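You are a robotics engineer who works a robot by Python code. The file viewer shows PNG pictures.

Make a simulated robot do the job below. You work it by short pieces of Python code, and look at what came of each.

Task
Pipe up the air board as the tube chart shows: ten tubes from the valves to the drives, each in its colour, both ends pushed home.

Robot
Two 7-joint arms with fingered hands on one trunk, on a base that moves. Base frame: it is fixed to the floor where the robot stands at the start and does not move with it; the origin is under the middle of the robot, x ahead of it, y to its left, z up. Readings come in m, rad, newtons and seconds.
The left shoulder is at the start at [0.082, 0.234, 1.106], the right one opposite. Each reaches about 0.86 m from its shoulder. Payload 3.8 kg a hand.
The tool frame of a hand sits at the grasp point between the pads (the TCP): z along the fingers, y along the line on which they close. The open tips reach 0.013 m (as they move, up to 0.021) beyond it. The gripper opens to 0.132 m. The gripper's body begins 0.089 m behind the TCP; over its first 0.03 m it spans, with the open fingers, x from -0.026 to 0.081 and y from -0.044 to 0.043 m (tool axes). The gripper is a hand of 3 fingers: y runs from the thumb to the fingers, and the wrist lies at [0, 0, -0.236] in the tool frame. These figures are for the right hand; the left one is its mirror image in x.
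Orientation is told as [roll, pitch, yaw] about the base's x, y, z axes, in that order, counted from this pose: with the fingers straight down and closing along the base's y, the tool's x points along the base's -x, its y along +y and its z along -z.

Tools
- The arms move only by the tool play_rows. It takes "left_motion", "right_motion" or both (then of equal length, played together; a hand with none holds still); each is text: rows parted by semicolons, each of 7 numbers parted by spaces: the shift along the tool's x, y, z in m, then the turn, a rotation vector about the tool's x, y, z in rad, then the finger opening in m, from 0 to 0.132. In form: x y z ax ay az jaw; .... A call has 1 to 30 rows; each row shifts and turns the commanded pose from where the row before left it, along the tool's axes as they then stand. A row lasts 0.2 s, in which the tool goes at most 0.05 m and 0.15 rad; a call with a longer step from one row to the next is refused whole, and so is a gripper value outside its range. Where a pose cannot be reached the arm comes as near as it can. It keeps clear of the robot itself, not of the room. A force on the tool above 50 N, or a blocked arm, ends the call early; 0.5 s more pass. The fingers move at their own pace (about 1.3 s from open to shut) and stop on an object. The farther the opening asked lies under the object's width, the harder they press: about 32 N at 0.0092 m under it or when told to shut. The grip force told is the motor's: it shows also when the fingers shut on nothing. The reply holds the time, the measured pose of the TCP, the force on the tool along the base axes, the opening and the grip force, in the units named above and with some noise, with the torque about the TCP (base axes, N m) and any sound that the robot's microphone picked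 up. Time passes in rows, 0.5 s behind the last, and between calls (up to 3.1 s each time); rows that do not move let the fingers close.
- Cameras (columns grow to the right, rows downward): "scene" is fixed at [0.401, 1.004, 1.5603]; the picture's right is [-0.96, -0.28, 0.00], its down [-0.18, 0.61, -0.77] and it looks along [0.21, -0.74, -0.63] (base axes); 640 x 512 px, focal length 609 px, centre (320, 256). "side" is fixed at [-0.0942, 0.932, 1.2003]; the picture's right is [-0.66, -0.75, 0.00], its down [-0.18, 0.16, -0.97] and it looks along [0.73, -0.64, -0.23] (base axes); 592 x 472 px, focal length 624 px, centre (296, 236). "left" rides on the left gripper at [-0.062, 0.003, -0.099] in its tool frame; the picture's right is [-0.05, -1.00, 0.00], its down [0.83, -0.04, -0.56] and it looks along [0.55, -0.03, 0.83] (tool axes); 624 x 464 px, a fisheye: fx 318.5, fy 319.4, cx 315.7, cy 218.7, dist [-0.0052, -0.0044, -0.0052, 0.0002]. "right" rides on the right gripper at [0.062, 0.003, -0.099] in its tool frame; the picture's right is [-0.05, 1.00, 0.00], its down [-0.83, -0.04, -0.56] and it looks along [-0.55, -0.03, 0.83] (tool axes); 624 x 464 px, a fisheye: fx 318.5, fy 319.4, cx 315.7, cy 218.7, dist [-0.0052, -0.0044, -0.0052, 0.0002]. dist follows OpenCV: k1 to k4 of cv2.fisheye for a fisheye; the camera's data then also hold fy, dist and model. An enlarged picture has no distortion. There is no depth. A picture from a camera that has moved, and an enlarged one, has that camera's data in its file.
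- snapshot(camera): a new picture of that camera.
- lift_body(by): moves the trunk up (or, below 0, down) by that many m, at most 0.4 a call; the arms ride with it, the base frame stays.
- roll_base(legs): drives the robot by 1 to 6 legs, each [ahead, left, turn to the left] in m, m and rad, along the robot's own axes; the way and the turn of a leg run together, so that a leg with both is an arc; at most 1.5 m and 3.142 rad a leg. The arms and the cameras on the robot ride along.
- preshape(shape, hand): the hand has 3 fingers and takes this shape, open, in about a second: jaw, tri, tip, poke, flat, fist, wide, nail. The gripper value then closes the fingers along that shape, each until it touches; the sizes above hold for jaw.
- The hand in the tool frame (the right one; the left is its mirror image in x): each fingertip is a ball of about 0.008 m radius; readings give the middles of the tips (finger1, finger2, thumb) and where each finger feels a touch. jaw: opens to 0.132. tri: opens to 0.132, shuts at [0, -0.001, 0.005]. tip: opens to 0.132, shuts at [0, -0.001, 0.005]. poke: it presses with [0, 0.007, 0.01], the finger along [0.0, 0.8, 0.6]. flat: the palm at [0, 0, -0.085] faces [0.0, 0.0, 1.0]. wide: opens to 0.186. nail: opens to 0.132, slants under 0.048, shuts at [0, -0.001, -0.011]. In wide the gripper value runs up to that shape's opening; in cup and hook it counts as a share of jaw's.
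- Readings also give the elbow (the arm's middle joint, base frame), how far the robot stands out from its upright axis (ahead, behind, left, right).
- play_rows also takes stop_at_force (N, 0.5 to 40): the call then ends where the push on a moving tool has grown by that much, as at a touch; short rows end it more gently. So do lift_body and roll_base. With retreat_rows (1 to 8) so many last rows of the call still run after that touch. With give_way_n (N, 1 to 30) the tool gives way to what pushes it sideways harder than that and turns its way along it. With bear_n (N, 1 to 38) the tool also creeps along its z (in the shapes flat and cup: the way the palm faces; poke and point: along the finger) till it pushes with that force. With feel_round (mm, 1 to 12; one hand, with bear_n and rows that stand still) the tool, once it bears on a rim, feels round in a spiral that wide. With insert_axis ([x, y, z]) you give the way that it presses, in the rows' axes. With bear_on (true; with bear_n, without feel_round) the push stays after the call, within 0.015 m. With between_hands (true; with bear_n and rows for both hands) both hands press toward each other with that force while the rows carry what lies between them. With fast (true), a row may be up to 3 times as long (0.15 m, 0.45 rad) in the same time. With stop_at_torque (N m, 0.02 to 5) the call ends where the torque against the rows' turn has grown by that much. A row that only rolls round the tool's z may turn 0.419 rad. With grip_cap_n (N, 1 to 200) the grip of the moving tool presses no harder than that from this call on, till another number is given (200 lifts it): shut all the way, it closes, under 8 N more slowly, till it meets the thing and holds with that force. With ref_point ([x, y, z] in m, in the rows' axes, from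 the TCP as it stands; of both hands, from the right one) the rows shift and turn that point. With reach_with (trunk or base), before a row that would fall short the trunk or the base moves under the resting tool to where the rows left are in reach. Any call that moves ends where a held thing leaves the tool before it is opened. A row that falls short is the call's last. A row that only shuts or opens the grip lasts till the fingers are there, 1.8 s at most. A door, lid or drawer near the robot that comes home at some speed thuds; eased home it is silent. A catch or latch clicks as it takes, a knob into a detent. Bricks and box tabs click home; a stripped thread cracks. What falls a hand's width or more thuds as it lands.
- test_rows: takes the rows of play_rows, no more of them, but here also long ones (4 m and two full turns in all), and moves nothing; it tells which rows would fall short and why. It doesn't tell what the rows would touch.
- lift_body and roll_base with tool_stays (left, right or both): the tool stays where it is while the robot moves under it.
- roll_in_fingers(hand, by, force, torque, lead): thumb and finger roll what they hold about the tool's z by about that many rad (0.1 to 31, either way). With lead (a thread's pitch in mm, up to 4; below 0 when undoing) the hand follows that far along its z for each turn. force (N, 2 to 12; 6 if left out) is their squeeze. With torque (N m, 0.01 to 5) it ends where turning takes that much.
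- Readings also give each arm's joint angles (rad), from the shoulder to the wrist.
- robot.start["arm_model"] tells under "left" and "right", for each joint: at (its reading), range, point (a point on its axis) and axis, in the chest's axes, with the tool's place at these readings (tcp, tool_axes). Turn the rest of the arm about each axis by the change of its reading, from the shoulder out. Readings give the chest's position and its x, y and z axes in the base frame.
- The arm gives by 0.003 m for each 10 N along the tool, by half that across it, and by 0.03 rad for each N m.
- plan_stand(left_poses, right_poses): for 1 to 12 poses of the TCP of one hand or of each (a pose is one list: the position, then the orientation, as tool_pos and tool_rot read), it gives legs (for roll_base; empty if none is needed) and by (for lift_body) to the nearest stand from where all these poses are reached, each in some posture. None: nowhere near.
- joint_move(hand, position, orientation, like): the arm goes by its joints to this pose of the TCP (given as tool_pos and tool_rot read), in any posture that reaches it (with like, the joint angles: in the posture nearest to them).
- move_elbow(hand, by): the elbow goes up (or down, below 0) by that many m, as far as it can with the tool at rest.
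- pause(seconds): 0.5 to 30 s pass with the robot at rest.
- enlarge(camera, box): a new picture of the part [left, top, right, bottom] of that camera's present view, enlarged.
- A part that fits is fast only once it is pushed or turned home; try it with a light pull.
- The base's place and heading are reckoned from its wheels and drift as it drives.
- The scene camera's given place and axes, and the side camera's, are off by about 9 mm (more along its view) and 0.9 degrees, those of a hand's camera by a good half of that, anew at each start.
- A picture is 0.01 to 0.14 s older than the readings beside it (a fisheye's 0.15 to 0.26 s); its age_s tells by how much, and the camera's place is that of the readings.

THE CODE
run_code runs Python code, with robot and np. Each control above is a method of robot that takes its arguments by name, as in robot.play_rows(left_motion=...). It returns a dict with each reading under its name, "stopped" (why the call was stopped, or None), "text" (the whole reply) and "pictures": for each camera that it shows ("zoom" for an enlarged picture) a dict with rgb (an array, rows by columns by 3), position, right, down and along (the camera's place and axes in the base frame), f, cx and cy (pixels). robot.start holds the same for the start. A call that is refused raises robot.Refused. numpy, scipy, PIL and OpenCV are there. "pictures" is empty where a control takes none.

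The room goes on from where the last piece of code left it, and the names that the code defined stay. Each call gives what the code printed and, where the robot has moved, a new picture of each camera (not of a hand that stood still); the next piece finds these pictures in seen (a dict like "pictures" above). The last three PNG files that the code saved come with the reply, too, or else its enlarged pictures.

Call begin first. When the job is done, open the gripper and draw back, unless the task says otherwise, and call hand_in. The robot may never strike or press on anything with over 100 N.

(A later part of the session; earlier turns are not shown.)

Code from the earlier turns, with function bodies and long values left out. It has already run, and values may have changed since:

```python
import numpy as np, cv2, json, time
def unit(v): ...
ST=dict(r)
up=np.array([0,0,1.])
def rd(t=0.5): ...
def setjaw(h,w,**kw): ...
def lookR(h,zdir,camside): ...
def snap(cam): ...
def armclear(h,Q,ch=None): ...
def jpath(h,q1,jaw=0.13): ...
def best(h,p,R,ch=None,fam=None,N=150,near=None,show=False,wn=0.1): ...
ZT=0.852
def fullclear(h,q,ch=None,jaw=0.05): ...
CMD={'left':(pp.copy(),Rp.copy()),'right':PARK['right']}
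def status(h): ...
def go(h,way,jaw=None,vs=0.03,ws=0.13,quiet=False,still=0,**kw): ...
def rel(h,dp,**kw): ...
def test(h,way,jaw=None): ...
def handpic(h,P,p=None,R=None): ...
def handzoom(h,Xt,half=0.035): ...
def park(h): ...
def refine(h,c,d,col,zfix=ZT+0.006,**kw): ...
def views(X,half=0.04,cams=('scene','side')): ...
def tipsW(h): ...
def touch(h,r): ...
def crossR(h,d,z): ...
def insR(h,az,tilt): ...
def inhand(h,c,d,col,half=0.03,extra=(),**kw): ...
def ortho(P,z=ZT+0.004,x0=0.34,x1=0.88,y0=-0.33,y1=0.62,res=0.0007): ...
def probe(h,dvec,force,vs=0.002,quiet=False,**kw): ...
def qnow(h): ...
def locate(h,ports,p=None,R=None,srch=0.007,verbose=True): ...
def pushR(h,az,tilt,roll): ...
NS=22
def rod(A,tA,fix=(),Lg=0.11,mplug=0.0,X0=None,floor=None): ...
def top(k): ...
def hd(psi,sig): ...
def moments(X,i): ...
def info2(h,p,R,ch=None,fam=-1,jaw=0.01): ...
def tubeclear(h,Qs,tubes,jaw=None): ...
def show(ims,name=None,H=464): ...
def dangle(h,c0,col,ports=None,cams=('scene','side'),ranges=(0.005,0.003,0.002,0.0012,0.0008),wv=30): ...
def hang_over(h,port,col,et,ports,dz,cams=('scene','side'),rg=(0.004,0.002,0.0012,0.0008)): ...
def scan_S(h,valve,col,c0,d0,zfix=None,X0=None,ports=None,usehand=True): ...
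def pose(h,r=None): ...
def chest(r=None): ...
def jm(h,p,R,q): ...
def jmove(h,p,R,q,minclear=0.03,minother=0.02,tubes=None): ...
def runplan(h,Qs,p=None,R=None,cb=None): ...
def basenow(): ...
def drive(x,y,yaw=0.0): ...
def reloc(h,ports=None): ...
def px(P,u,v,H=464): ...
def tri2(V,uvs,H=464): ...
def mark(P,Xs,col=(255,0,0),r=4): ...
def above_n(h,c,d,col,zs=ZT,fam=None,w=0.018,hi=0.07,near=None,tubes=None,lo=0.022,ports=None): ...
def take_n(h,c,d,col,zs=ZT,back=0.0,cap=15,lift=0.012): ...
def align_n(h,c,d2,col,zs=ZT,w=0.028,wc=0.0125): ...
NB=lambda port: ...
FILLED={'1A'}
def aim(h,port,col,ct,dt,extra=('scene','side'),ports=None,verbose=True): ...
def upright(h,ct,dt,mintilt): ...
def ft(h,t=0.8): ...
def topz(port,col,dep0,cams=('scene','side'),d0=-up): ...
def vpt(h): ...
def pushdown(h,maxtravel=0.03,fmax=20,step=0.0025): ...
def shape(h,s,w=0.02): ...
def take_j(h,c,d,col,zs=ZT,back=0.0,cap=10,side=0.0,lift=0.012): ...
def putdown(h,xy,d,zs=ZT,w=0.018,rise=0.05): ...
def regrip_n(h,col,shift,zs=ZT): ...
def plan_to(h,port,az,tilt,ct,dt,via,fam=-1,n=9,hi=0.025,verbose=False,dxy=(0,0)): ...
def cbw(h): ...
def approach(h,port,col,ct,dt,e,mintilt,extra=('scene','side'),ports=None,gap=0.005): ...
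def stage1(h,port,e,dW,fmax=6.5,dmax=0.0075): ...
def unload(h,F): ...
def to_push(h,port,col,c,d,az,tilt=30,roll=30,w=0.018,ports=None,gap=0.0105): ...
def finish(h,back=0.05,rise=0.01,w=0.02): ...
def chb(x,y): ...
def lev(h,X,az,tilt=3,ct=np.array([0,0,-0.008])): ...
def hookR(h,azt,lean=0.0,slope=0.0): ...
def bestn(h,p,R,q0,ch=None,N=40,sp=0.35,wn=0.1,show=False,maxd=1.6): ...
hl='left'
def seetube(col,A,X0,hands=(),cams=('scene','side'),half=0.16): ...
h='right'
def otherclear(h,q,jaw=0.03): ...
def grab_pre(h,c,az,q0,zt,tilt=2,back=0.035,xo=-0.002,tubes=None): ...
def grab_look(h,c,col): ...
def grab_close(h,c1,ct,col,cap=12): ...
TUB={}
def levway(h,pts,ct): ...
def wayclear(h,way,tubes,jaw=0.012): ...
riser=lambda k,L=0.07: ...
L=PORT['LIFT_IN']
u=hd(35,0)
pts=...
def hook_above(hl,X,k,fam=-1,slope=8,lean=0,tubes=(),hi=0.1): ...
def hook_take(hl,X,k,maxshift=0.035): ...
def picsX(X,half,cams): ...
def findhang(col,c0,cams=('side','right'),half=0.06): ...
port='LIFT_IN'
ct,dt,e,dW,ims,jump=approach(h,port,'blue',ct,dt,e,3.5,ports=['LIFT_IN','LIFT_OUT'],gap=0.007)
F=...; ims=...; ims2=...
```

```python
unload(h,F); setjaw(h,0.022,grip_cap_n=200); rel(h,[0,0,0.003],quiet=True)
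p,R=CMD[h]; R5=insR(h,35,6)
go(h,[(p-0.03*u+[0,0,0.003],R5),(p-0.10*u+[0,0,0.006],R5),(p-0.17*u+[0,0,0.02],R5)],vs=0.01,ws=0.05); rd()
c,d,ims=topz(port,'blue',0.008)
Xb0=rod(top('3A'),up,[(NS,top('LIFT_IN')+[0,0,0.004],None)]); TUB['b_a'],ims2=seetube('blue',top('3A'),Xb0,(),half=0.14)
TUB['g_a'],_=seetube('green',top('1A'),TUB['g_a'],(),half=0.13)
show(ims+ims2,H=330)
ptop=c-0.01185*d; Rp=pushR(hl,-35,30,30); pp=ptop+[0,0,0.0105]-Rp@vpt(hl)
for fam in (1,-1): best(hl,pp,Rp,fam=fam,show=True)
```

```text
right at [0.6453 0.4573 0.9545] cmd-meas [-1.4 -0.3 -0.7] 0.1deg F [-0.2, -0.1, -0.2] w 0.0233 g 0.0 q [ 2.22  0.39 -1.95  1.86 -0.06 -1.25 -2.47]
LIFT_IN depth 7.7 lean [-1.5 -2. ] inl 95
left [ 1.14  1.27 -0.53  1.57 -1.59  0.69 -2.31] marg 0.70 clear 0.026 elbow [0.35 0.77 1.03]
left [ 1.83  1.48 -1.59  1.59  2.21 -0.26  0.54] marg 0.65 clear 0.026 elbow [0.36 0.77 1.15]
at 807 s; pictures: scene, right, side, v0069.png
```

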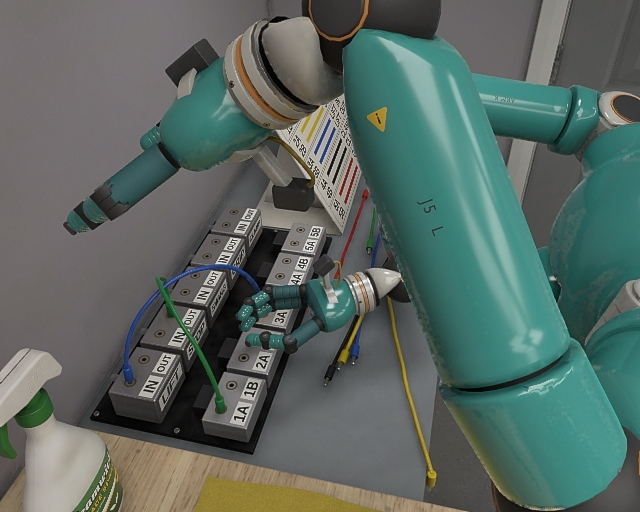

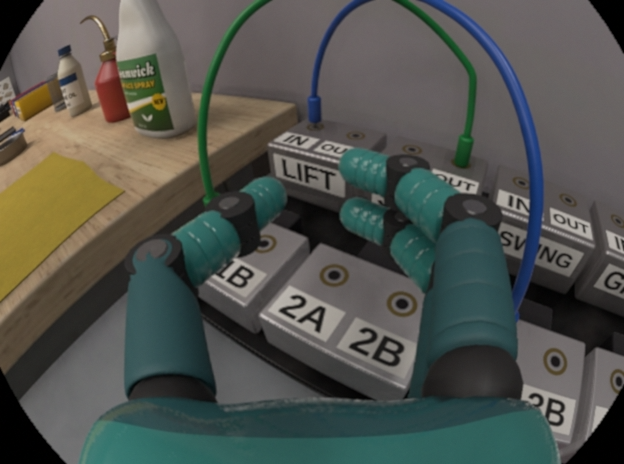

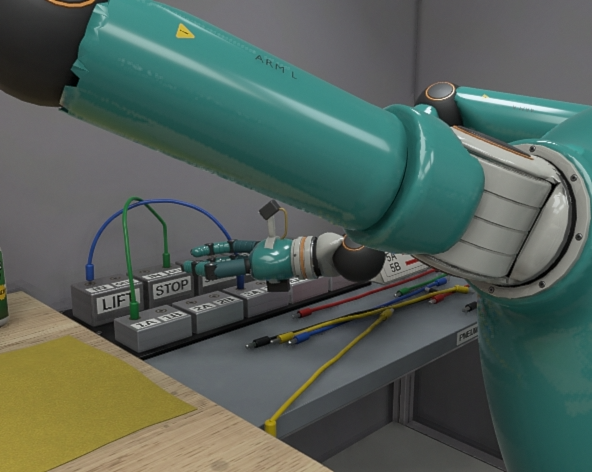

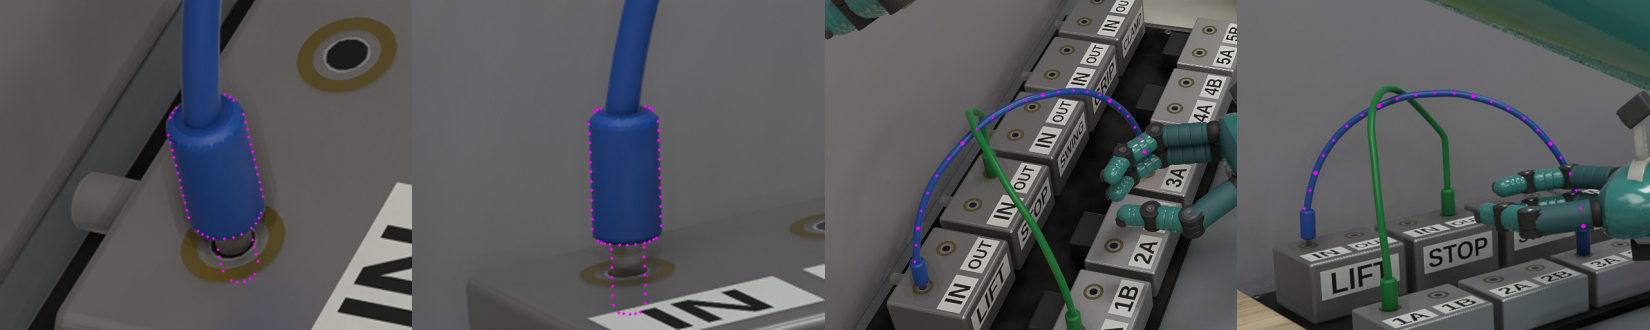

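```python
setjaw(hl,0.02,grip_cap_n=200)
Rp=pushR(hl,-32,30,30); pp=ptop+[0,0,0.0105]-Rp@vpt(hl); zb=unit(Rp[:,2]*[1,1,0]); pre=pp-0.035*zb+[0,0,0.02]
qd=bestn(hl,pp,Rp,np.array([1.14,1.27,-0.53,1.57,-1.59,0.69,-2.31]),show=True,wn=0.03); qa=bestn(hl,pre,Rp,qd,show=True)
hi_=pre+[-0.04,0,0.12]; qh=bestn(hl,hi_,Rp,qa,show=True)
print(jpath(hl,qh,0.02),tubeclear(hl,[qh,qa],list(TUB.values())))
if jmove(hl,hi_,Rp,qh,tubes=list(TUB.values())):
    wayclear(hl,[(pre,Rp),(pp,Rp)],list(TUB.values()),0.02)
    print(test(hl,[(pre,Rp),(pp,Rp)]))
```

```text
[ 1.14  1.27 -0.54  1.61 -1.7   0.67 -2.17] marg 0.83 arm 0.033 all 0.018
[ 1.05  1.38 -0.46  1.71 -1.63  0.67 -2.16] marg 0.81 arm 0.058 all 0.020
[ 1.22  1.61 -0.45  1.81 -1.45  0.79 -2.06] marg 0.70 arm 0.102 all 0.038
(np.float64(0.038), 'bottle', 29, 'other arm', np.float64(0.135)) -0.0037536284607671997
jmove left 0.038 bottle 0.135 stopped None [1.271, 1.635, -0.476, 1.812, -1.419, 0.794, -2.061] err [-0.7 -0.3  0.3]
room 0.020 tubes [-0.004  0.023]
room 0.018 tubes [0.009 0.006]
every row is in reach
at 814 s; pictures: scene, left, side
```

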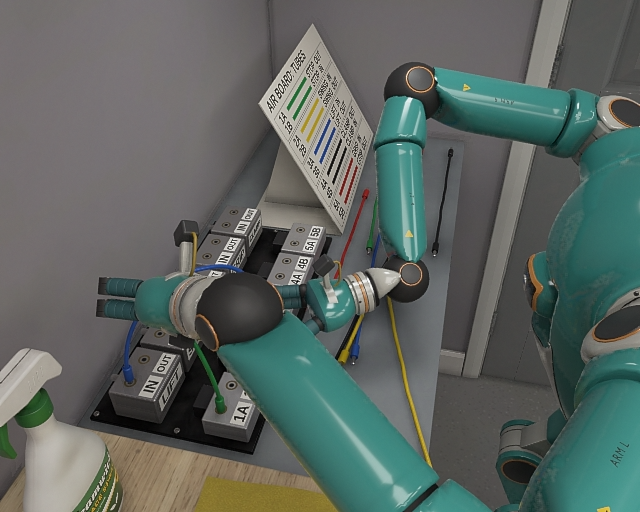

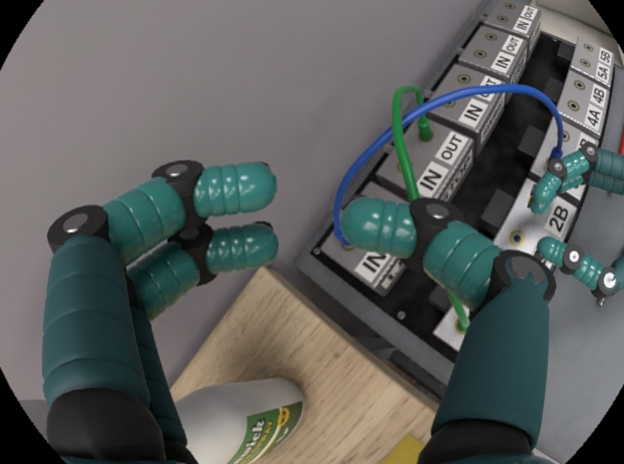

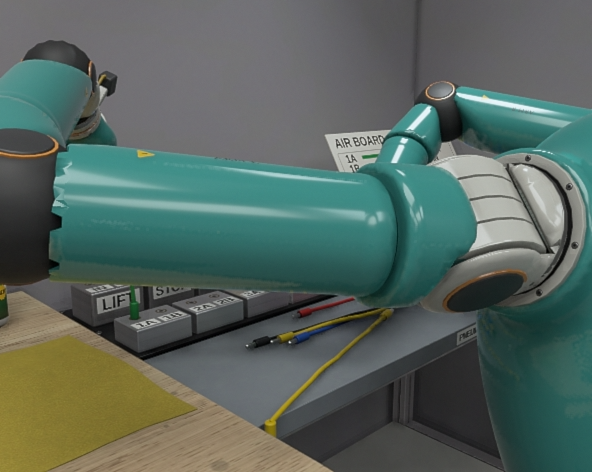

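```python
way=[(pre+[0,0,0.10],Rp),(pre,Rp)]; wayclear(hl,way,list(TUB.values()),0.02)
go(hl,way,vs=0.015,quiet=True); rd()
PL=['LIFT_OUT','STOP_IN','SWING_IN','SWING_OUT','1B','2A','GRIP_IN']
pt,Rt=locate(hl,PL); off=pt-CMD[hl][0]
go(hl,[(pp-off-0.012*zb,Rp),(pp-off,Rp)],vs=0.008,quiet=True); rd()
pt,Rt=locate(hl,PL); e=pt+Rt@vpt(hl)-ptop-[0,0,0.0105]; print('notch error',e*1e3)
if np.linalg.norm(e)<0.004: rel(hl,-e,quiet=True); rd()
show([handzoom(hl,vpt(hl),0.04)['rgb']]+[v['rgb'] for v in views(ptop,0.04)],H=350); status(hl)
```

```text
room 0.020 tubes [0.022 0.056]
room 0.020 tubes [-0.002  0.023]
locate [('LIFT_OUT', 0.93), ('STOP_IN', 0.93), ('SWING_IN', 0.93), ('1B', 0.94)] dp [-0.3 -1.8  1.2] dr [-0.03 -0.04  0.01] res 0.1
locate [('LIFT_OUT', 0.76), ('STOP_IN', 0.92)] dp [-0.9 -3.   0.7] dr [-0.07  0.01  0.04] res 0.06
notch error [-0.8493 -0.9953 -0.232 ]
left at [0.7931 0.5481 0.95  ] cmd-meas [ 1.1 -0.1  0.5] 0.3deg F [0.2, 0.0, 0.8] w 0.0202 g 0.0 q [ 1.2   1.34 -0.62  1.62 -1.65  0.63 -2.15]
at 819 s; pictures: scene, left, side, v0070.png
```

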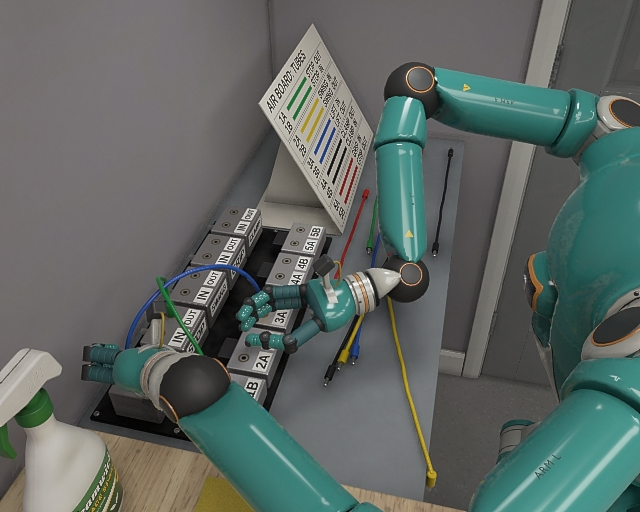

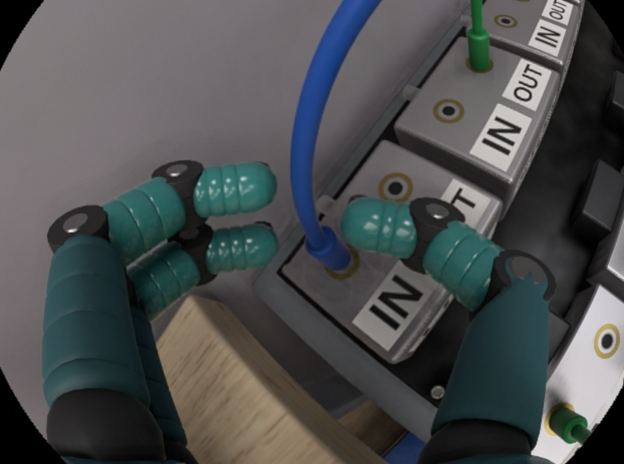

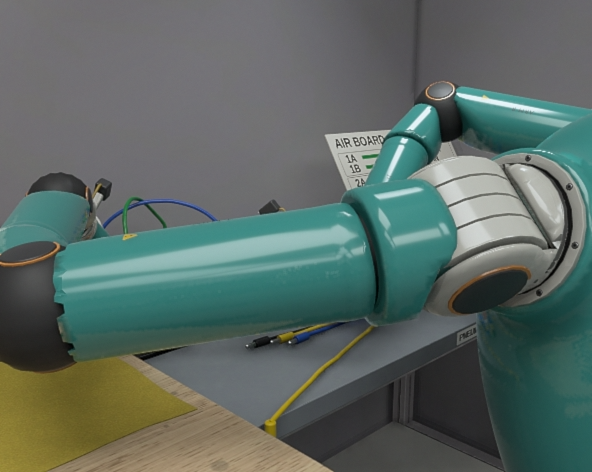

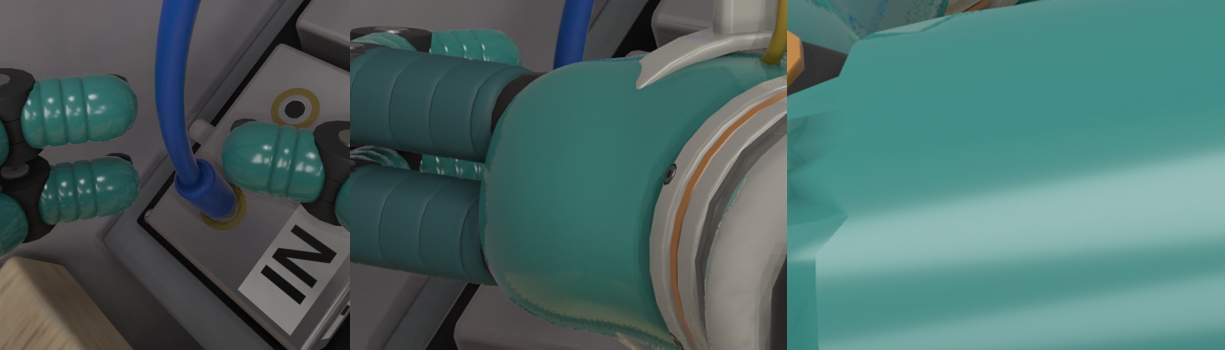

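```python
setjaw(hl,0.0,grip_cap_n=14); rd(); print(ST[hl+'_grip_width'],ST[hl+'_grasp_force'])
im0=handzoom(hl,vpt(hl),0.03)['rgb']
sn=pushdown(hl); ims=[im0,handzoom(hl,vpt(hl),0.03)['rgb']]
def release(h,w=0.024):
    F,T=ft(h)
    if F[2]<13: rel(h,[0,0,-(14-F[2])/1700],quiet=True,vs=0.002); F,T=ft(h); print('home push',F)
    rel(h,[0,0,F[2]/1700+0.001],quiet=True,vs=0.004); setjaw(h,w,grip_cap_n=200); rel(h,[0,0,0.002],quiet=True); rd()
if sn:
    release(hl); FILLED.add(port); ims.append(handzoom(hl,vpt(hl),0.04)['rgb'])
show(ims,H=350)
```

```text
0.0 5.0
1.0mm F[0.2, 0.2, 1.2] w0.0 
1.9mm F[0.2, 0.3, 3.8] w0.0 
1.5mm F[0.7, 0.8, 5.6] w0.0 
4.2mm F[0.3, 0.7, 7.4] w0.0 
4.7mm F[0.6, 1.2, 8.2] w0.0 
6.6mm F[0.0, 0.6, 10.3] w0.0 
9.4mm F[0.5, 0.8, 7.4] w0.0 ['heard: snap']
left at [0.7942 0.5484 0.9409] cmd-meas [ -0.   -0.4 -10.9] 0.7deg F [1.0, 0.4, 12.2] w 0.0 g 14.1 q [ 1.17  1.32 -0.62  1.62 -1.66  0.6  -2.17]
home push [ 0.93  0.42 12.73]
left at [0.7951 0.5487 0.9426] cmd-meas [-0.9 -0.7 -4.2] 0.2deg F [1.3, 0.5, 3.3] w 0.0 g 14.0 q [ 1.18  1.33 -0.62  1.62 -1.66  0.61 -2.16]
at 834 s; pictures: scene, left, side, v0071.png
```

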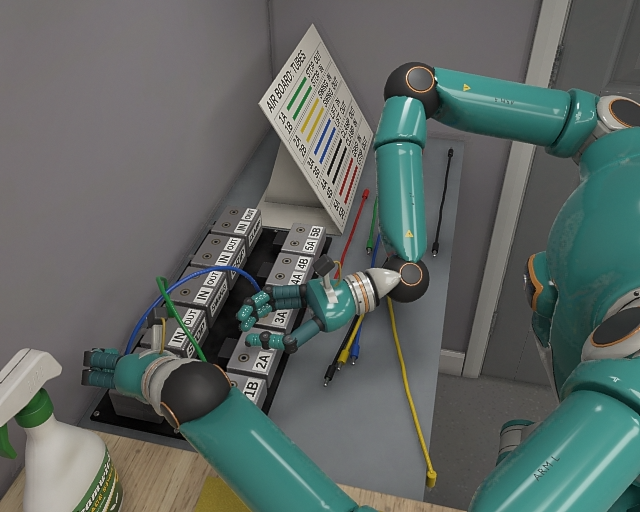

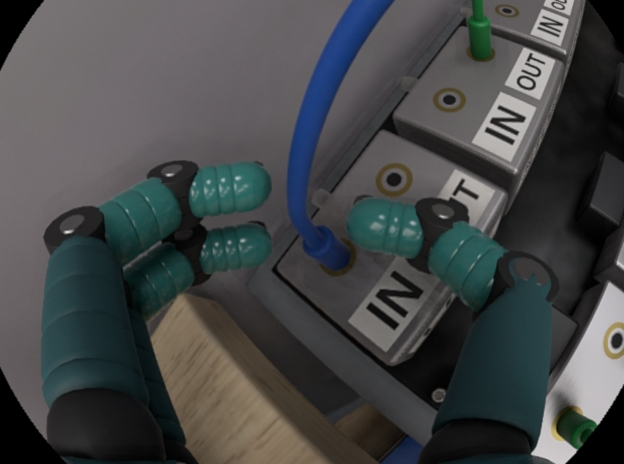

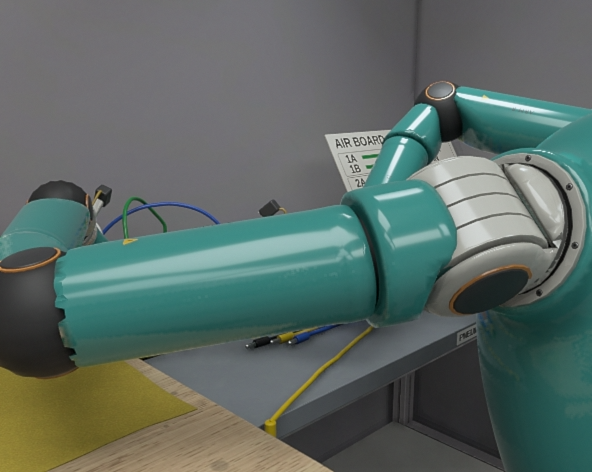

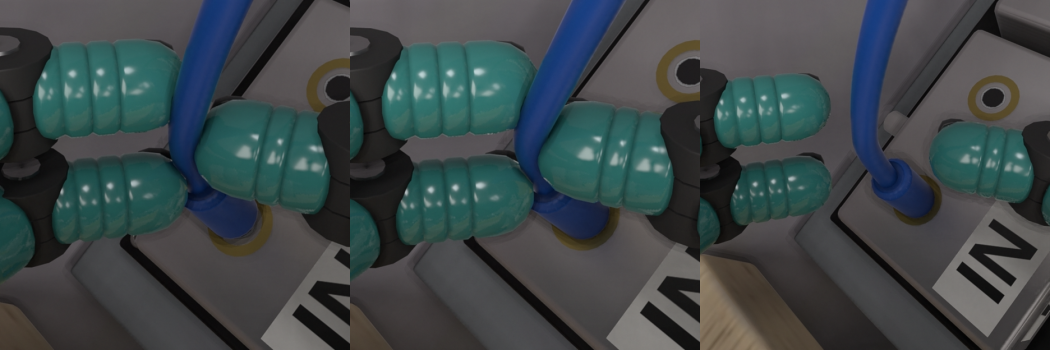

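```python
go(hl,[(pre+[0.004,0.003,-0.012],Rp),(pre+[0.004,0.003,0.11],Rp)],vs=0.015,quiet=True); rel(hl,[-0.05,0,0.06],quiet=True); park(hl); rd()
c,d,ims=topz('LIFT_IN','blue',0.0143)
h='right'; p,R=CMD[h]; go(h,[(p-0.05*u+[0,0,0.02],R),(np.array([0.58,0.40,1.06]),insR(h,35,30))],vs=0.02,quiet=True)
def survey(h,y,x=0.5,z=0.975,fam=-1):
    R=crossR(h,unit([0,1,0]),[0,0.55,-0.83]) ; R=lookR(h,[0,-0.5,-0.866] ,[0,-0.866,0.5]) if h=='left' else lookR(h,[0,0.5,-0.866],[0,0.866,0.5])
    R=crossR(h,unit([0,1,0]),-up); q=best(h,[x,y,z],R,fam=fam,near=qnow(h),wn=0.05)
    return jmove(h,np.array([x,y,z]),R,q,tubes=list(TUB.values()))
def handtop(h,x0=0.36,x1=0.66,y0=0.0,y1=0.55,res=0.0005):
    P=handpic(h,snap(h),*pose(h)); out=np.ascontiguousarray(ortho(P,ZT+0.005,x0,x1,y0,y1,res))
    for y in np.arange(np.ceil(y0*20)/20,y1,0.05):
        u_=int((y1-y)/(y1-y0)*out.shape[1]); cv2.line(out,(u_,0),(u_,10),(255,255,255),1); cv2.putText(out,'%.2f'%y,(u_+2,22),0,0.4,(255,255,255),1)
    for x in np.arange(np.ceil(x0*20)/20,x1,0.05):
        v=int((x1-x)/res); cv2.line(out,(0,v),(10,v),(255,255,255),1); cv2.putText(out,'%.2f'%x,(12,v+4),0,0.4,(255,255,255),1)
    return out
survey(h,0.16,z=1.0); setjaw(h,0.13); rd()
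show(ims+[handtop(h,y0=-0.05,y1=0.55)],H=560)
```

```text
jmove left 0.036 bottle 0.177 stopped None [2.313, 1.667, -0.881, 1.536, 1.587, -1.623, -1.208] err [1.9 0.4 0.2]
LIFT_IN depth 14.7 lean [-0.5 -0.2] inl 80
jmove right 0.109 valves 0.269 stopped None [2.456, 1.159, -1.618, 2.072, 2.049, -1.426, -1.784] err [ 0.2 -0.2 -0.1]
at 850 s; pictures: scene, right, left, side, v0072.png
```

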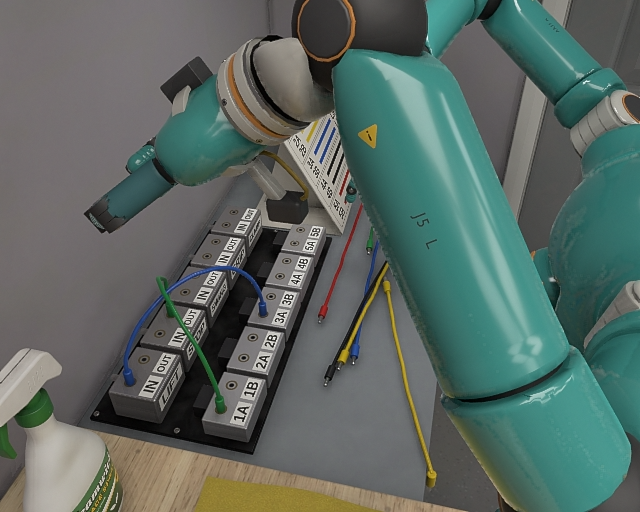

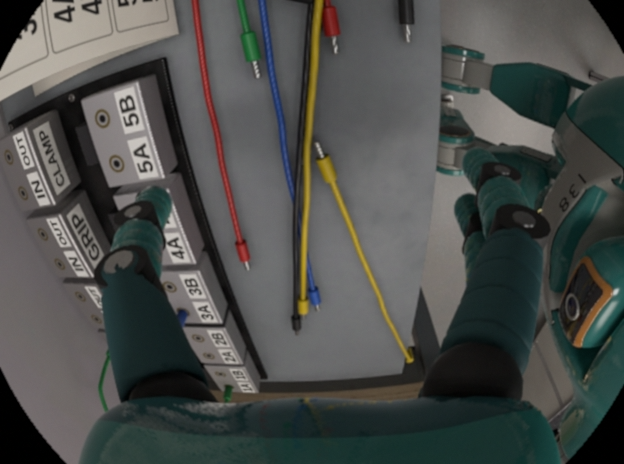

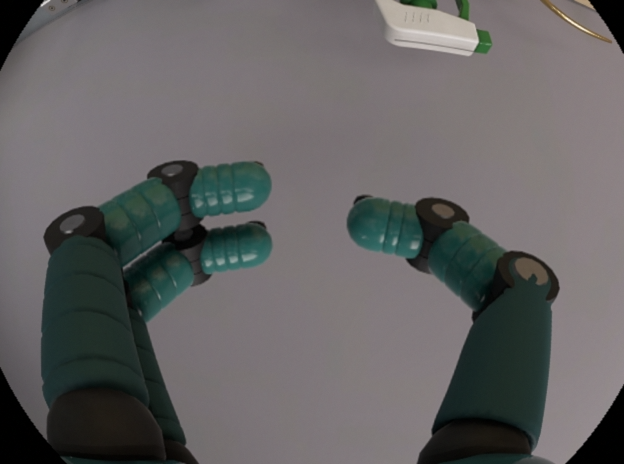

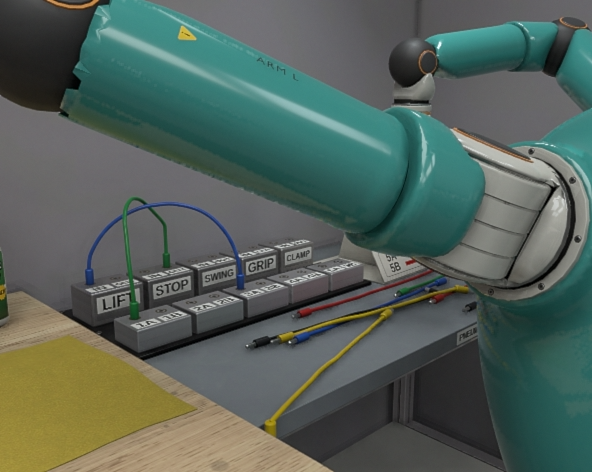

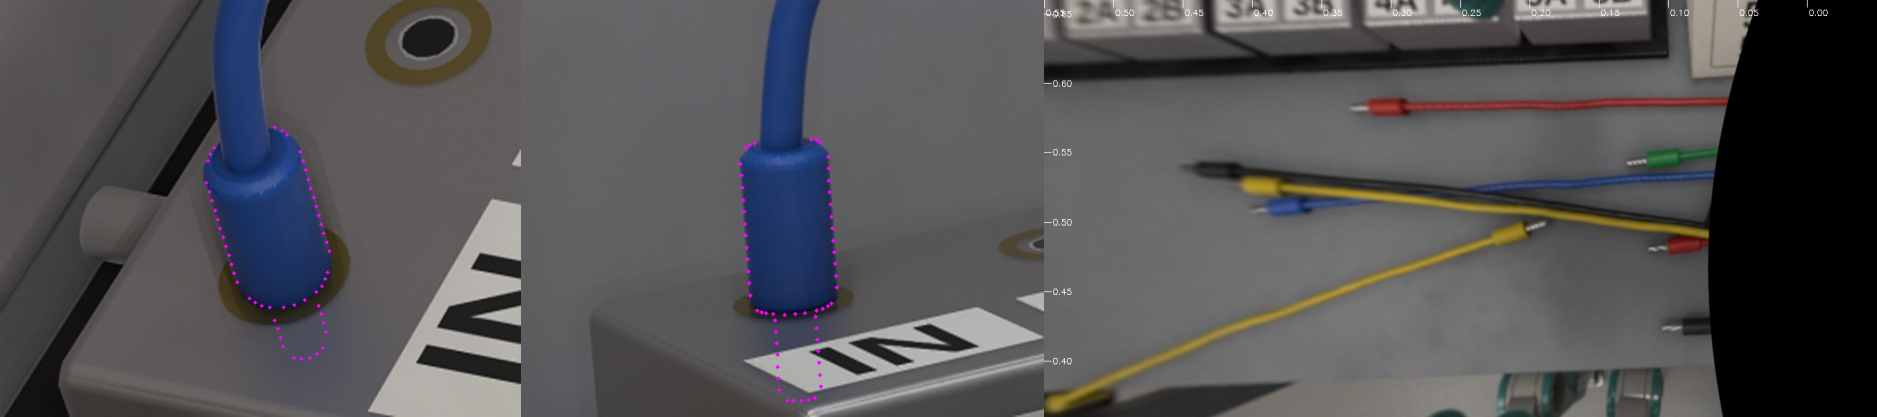

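```python
def above_j(h,c,d,col,flip=False,fam=-1,w=0.016,hi=0.07,zs=ZT,zfix=None):
    d=unit([d[0],d[1],0]); R=crossR(h,-d if flip else d,-up); p=np.array([c[0],c[1],zs+0.0145])
    qd=best(h,p,R,fam=fam,near=qnow(h),wn=0.04); q=best(h,p+[0,0,hi],R,fam=fam,near=qd,wn=0.2,show=True)
    setjaw(h,w,grip_cap_n=200)
    if jmove(h,p+[0,0,hi],R,q,tubes=list(TUB.values())) is None: return
    tt=test(h,(p,R))
    if 'every row' not in tt: print(tt); return
    go(h,(p+[0,0,0.02],R),still=2,quiet=True); rd()
    c2,d2,im,inl=refine(h,c,d,col,zfix=zfix or zs+0.004); return c2,unit([d2[0],d2[1],0]),im
def take_j(h,c,d,col,flip=False,zs=ZT,back=0.0,cap=7,side=0.0,lift=0.008,maxz=11.5):
    R=crossR(h,-d if flip else d,-up); p=np.array([c[0],c[1],zs+0.0145])-d*back+R[:,1]*(0.0005+side)
    go(h,(p+[0,0,0.012],R),quiet=True,vs=0.01)
    r,s=probe(h,[0,0,-0.02],3,quiet=True); tz=(tipsW(h)[:,2]-zs)*1e3; print('tips z-zs',np.round(tz,1))
    if tz.mean()>maxz: print('TOO HIGH'); return None
    rel(h,np.array([0,0,-0.0015])-R[:,1]*side,quiet=True)
    setjaw(h,0.0,grip_cap_n=5); rel(h,[0,0,lift+0.003],vs=0.004,quiet=True)
    r=setjaw(h,0.0,grip_cap_n=cap); r=rd(); print('w',ST[h+'_grip_width'],ST[h+'_grasp_force'],touch(h,r))
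    sx=(1 if h=='left' else -1)*(-1 if flip else 1)
    return inhand(h,np.array([sx*back,-0.0005,0.0078]),np.array([sx*1.,0,0]),col,ranges=(0.003,0.002,0.001,0.0008),prior=lambda c,d:[(c[2]-0.0078)*500])
o=above_j(h,np.array([0.534,0.006,0.856]),unit([0.03,-1,0]),'blue',flip=True)
if o: c,d,im=o; show([im],H=400)
```

```text
right [ 2.44  1.52 -1.93  2.08  1.9  -1.33 -2.23] marg 0.43 clear 0.108 elbow [ 0.34 -0.21  1.23]
jmove right 0.072 table 0.414 stopped None [2.318, 1.532, -1.791, 2.089, 1.871, -1.375, -2.217] err [ 1.1 -0.8 -0.4]
plug blue [0.5379 0.0059 0.856 ] [ 0.0174 -0.9998 -0.0013] inl 55 / 55 
shift [ 3.9104 -0.093   0.0151]
at 855 s; pictures: scene, right, side, v0073.png
```

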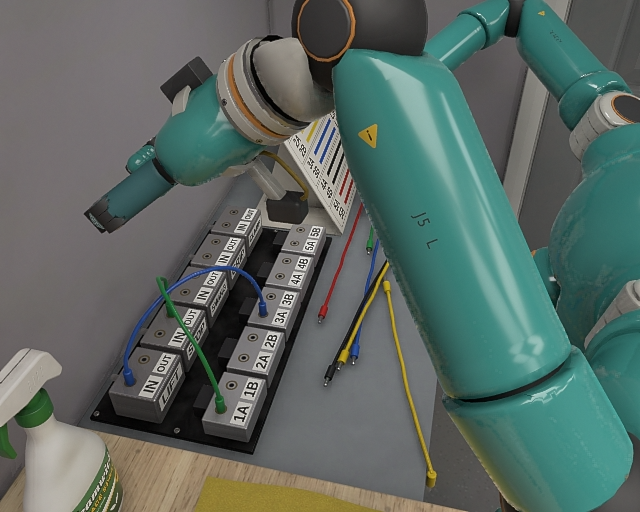

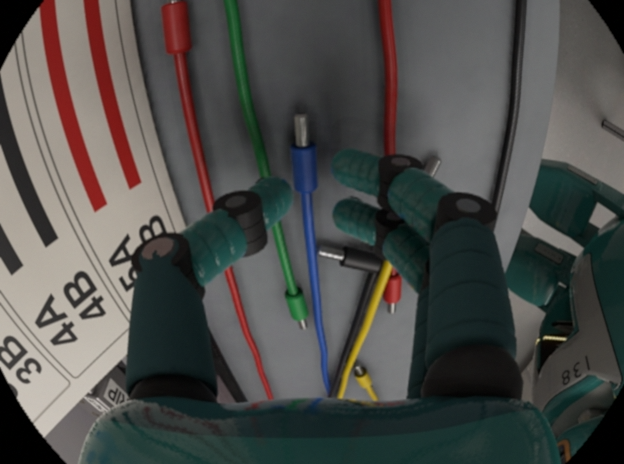

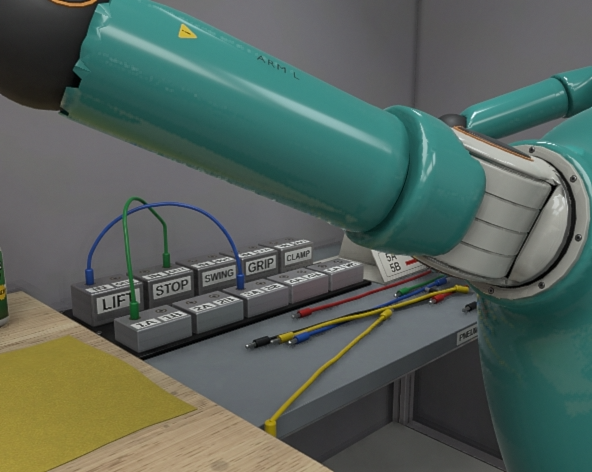

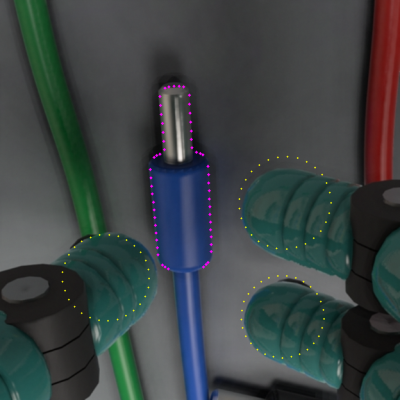

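```python
R=crossR(h,-d,-up); setjaw(h,0.024)
p=np.array([c[0]-0.005,c[1]-0.002,ZT+0.019]); go(h,[(p+[0,0,0.012],R),(p,R)],vs=0.008,quiet=True); print(ft(h))
rel(h,[-0.016,0,0],vs=0.003,quiet=True); rel(h,[0.006,0,0.015],vs=0.006,quiet=True); rd()
c,d,im,inl=refine(h,c-[0.008,0,0],d,'blue',zfix=0.856,ranges=(0.007,0.004,0.002,0.001)); d=unit([d[0],d[1],0]); show([im],H=350)
```

```text
(array([-0.07,  0.07, -0.27]), array([ 0.  , -0.02,  0.01]))
plug blue [0.5334 0.0054 0.856 ] [-0.0424 -0.9991  0.0018] inl 50 / 55 
shift [ 3.5002 -0.4618 -0.0133]
at 860 s; pictures: scene, right, side, v0074.png
```

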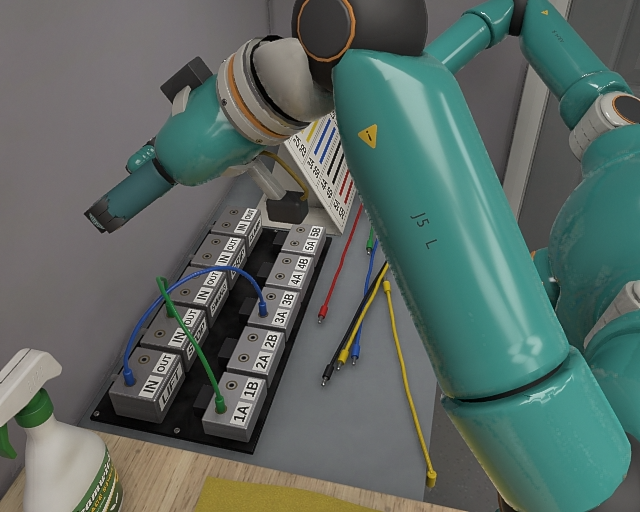

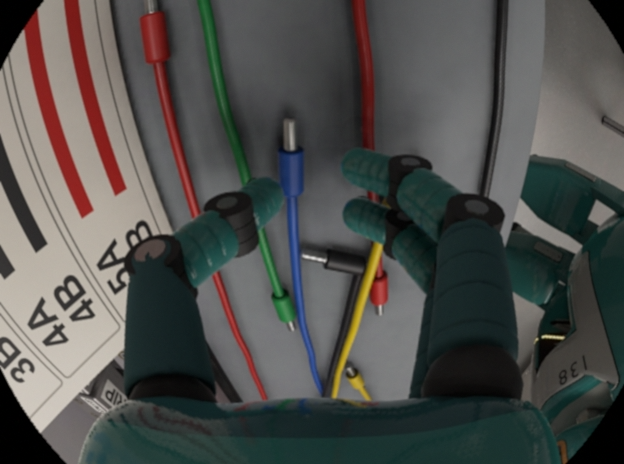

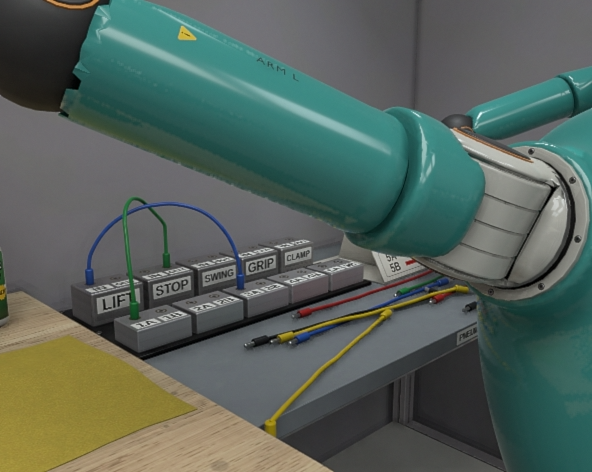

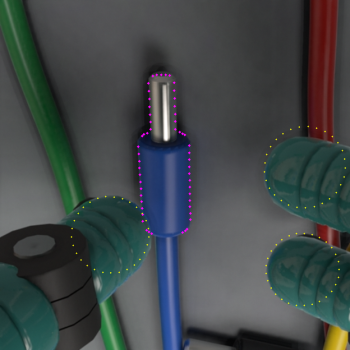

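```python
setjaw(h,0.017); d=unit([0.0,-1,0])
o=take_j(h,c,d,'blue',flip=True,side=0.002,maxz=12.2)
if o:
    ct,dt,ims=o
    if ST[h+'_grip_width']>0.003:
        rel(h,[0.004,-0.16,0.0],vs=0.008); rd()
    show(ims+[v['rgb'] for v in views(np.array([0.52,0.27,0.86]),0.14,('side',))],H=400)
```

```text
tips z-zs [6.9 7.5 8.3]
w 0.0097 7.1 [[0.0108, 0.0059, 0.0076], [-0.0103, 0.0052, 0.0066], [-0.0003, -0.0056, 0.0066]]
plug blue [-0.0002 -0.0001  0.0079] [0.9998 0.0089 0.0155] inl 41 / 44 
right at [ 0.5359 -0.1546  0.8749] cmd-meas [ 1.   0.1 -1.3] 0.3deg F [-0.6, 0.4, -0.1] w 0.0097 g 7.5 q [ 2.11  1.8  -1.84  1.92  1.77 -1.29 -2.66]
at 875 s; pictures: scene, right, side, v0075.png
```

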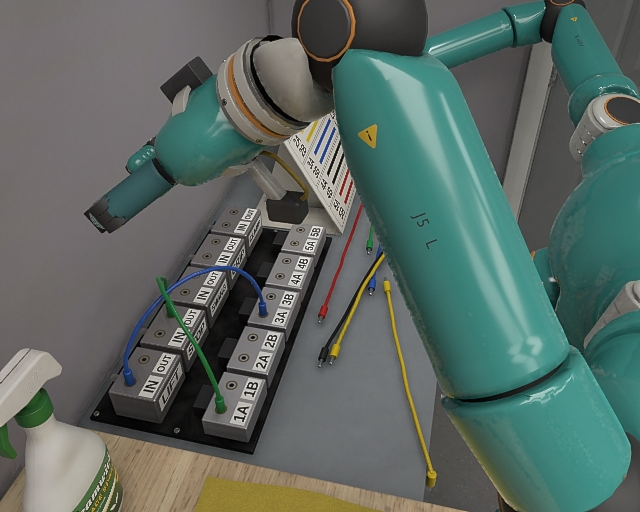

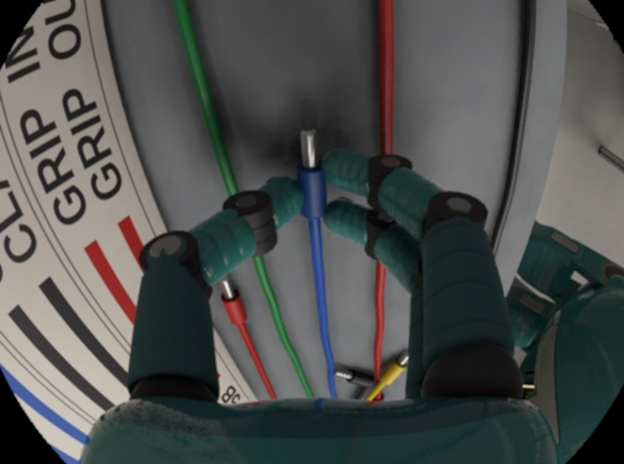

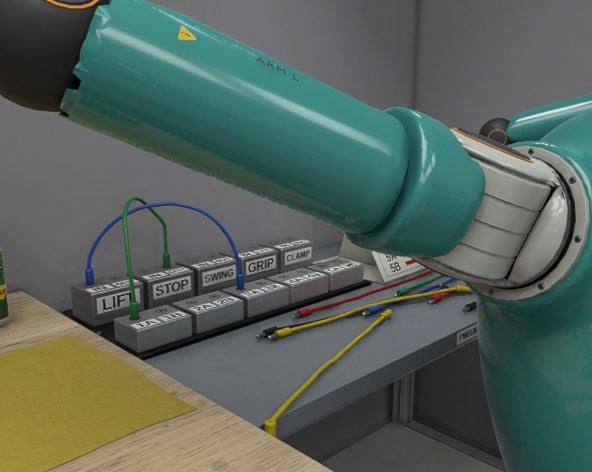

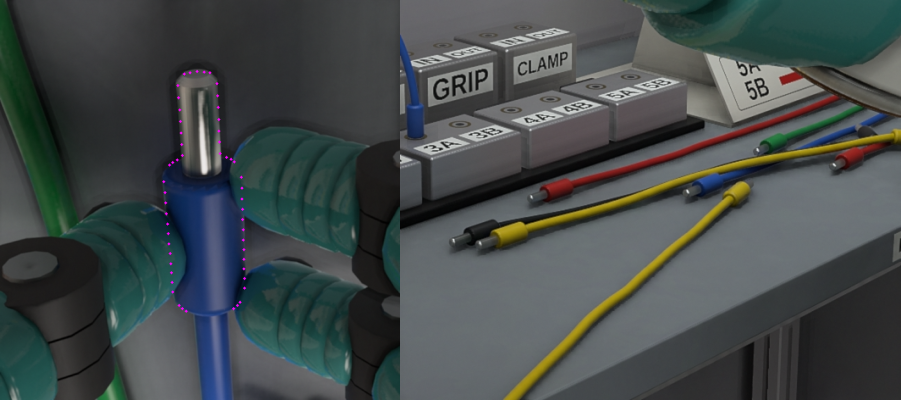

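```python
q=bestn(h,CMD[h][0]+[0.003,-0.07,0],CMD[h][1],qnow(h),show=True); print(fullclear(h,qnow(h)))
if q is not None and armclear(h,q)[0]>0.03:
    rel(h,[0.003,-0.07,0.0],vs=0.008); rd(); print(fullclear(h,qnow(h)))
show([v['rgb'] for v in views(np.array([0.52,0.17,0.86]),0.12,('side',))],H=400)
```

```text
[ 2.06  1.85 -1.85  1.74  1.81 -1.29 -2.89] marg 0.11 arm 0.056 all 0.009
[0.0108]
right at [ 0.5381 -0.2234  0.8737] cmd-meas [ 1.9 -1.1 -0.1] 0.3deg F [0.1, 0.5, 0.9] w 0.0092 g 6.6 q [ 2.05  1.86 -1.83  1.75  1.81 -1.29 -2.89]
[0.0093]
at 878 s; pictures: scene, right, side, v0076.png
```

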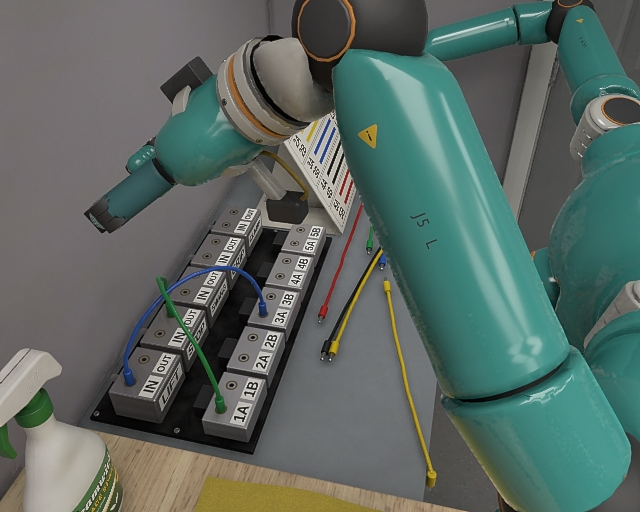

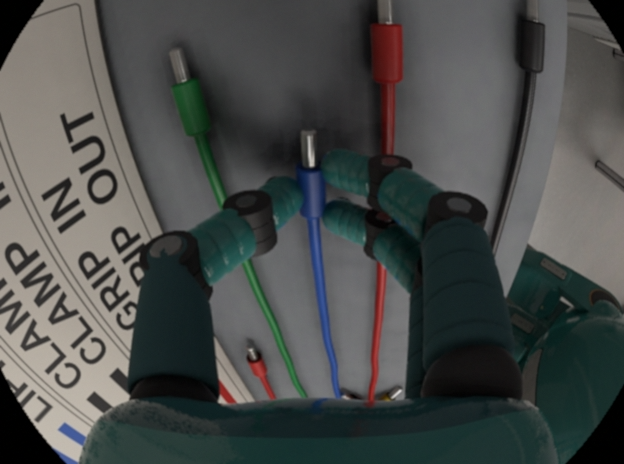

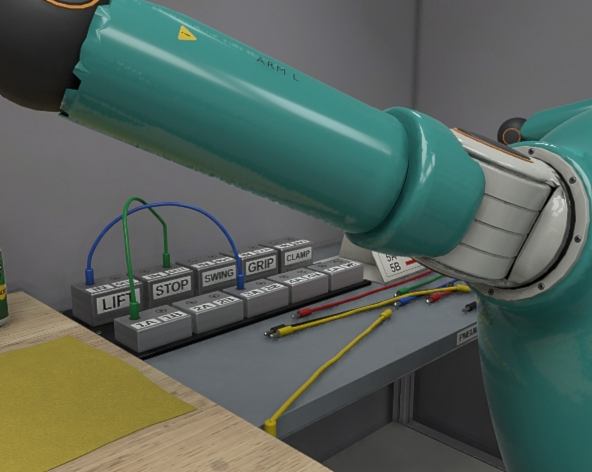

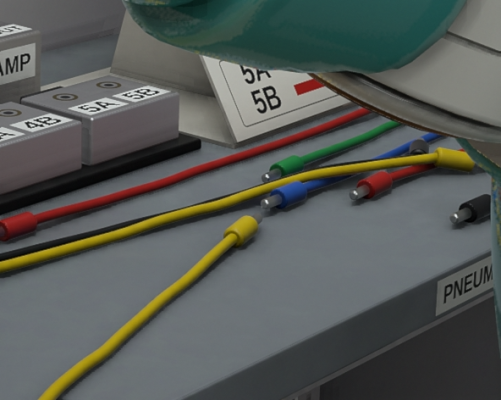

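```python
p=CMD[h][0]; putdown(h,(p[0],p[1]),-d,rise=0.08)
survey(h,0.20,x=0.51,z=0.97); setjaw(h,0.13); rd()
show([handtop(h,y0=0.03,y1=0.47,res=0.0004)],H=600)
```

```text
probe 7.6 of 10.0 mm stopped F [0.4, -0.4, 1.3] touch [[0.0107, 0.0062, 0.0061], [-0.0111, 0.0051, 0.0078], [-0.0001, -0.0063, 0.0066]] []
jmove right 0.039 chart 0.388 stopped None [2.307, 1.018, -1.485, 2.011, 1.943, -1.457, -1.686] err [ 0.1  0.1 -0.5]
at 887 s; pictures: scene, right, side, v0077.png
```

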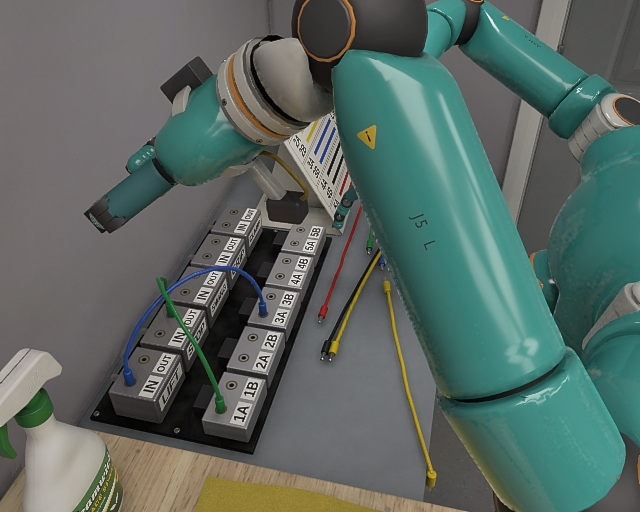

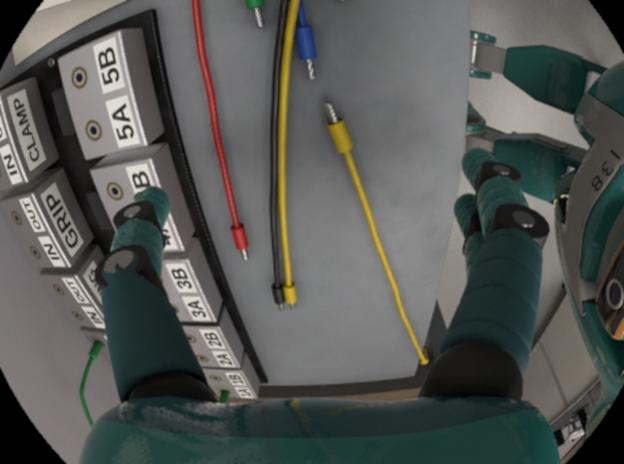

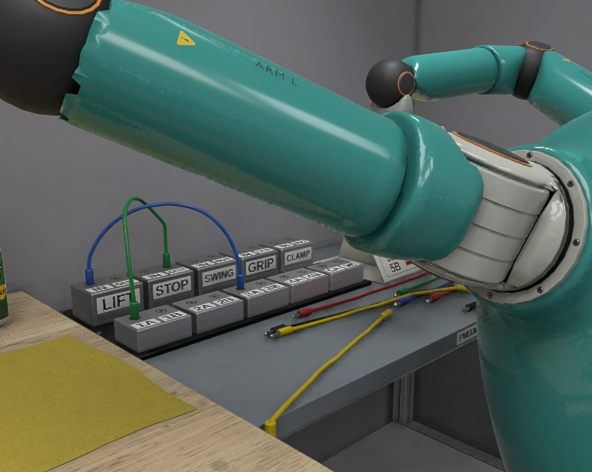

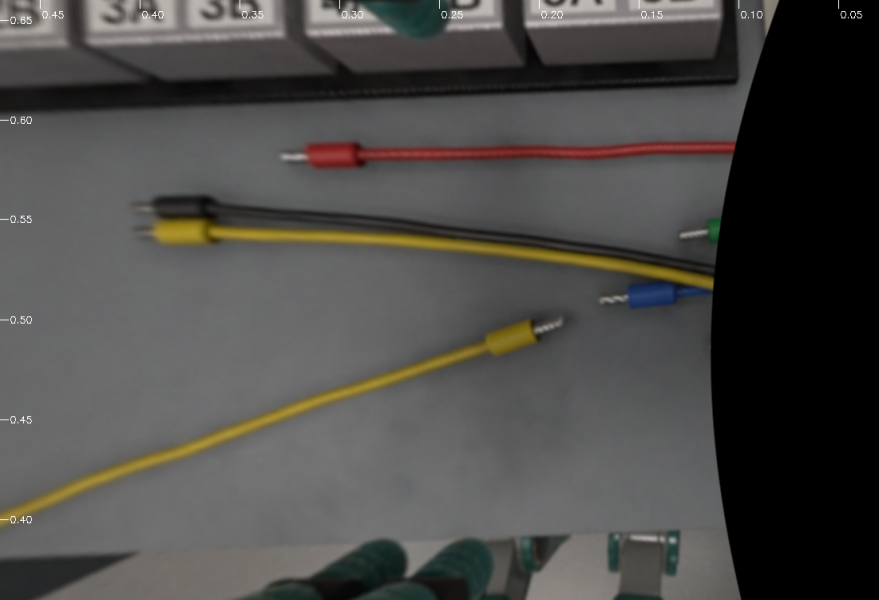

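```python
o=above_j(h,np.array([0.491,0.215,0.856]),unit([0.29,-0.96,0]),'yellow',flip=True,w=0.018)
if o:
    c,d,im=o; o=take_j(h,c,d,'yellow',flip=True,lift=0.014)
    if o:
        ct,dt,ims=o; show([im]+ims,H=300)
        if ST[h+'_grip_width']>0.004:
            z=CMD[h][0][2]; Rd=lambda v:crossR(h,-unit(v),-up)
            go(h,[(np.array([0.495,0.15,z]),Rd([0.3,-1,0])),(np.array([0.472,0.06,z]),Rd([0.2,-1,0])),(np.array([0.46,-0.02,z]),Rd([0.1,-1,0]))],vs=0.01,ws=0.06); rd()
```

```text
right [ 2.25  0.97 -1.49  2.08  1.87 -1.41 -1.87] marg 0.43 clear 0.162 elbow [ 0.46 -0.08  1.21]
jmove right 0.071 table 0.365 stopped None [2.189, 0.956, -1.429, 2.079, 1.84, -1.447, -1.859] err [0.4 0.4 1.2]
plug yellow [0.492 0.212 0.856] [ 0.3091 -0.9484  0.0703] inl 54 / 55 
shift [ 0.989  -2.9768 -0.008 ]
right at [0.4893 0.2118 0.8809] cmd-meas [ 2.2  0.1 -2.4] 0.3deg F [0.2, -0.5, -0.4] w 0.0172 g 0.0 q [ 2.09  0.93 -1.48  2.11  1.7  -1.38 -1.84]
tips z-zs [7.5 7.4 8.6]
right at [0.4903 0.2129 0.8646] cmd-meas [ 1.2 -1.  -3.8] 0.3deg F [-0.8, -0.3, 3.0] w 0.0184 g 0.0 q [ 2.06  0.92 -1.52  2.1   1.66 -1.35 -1.84]
w 0.0076 7.2 [[0.0114, 0.0043, 0.0076], [-0.0107, 0.0056, 0.0078], [-0.0003, -0.0062, 0.0059]]
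plug yellow [-0.0004 -0.0005  0.0081] [ 0.9999 -0.0072 -0.0088] inl 39 / 48 
right at [ 0.4601 -0.0211  0.8792] cmd-meas [-0.1  1.1 -1.4] 0.1deg F [0.1, -0.6, -1.3] w 0.0062 g 7.6 q [ 1.9   1.72 -1.51  2.37  1.69 -1.33 -2.19]
at 905 s; pictures: scene, right, side, v0078.png
```

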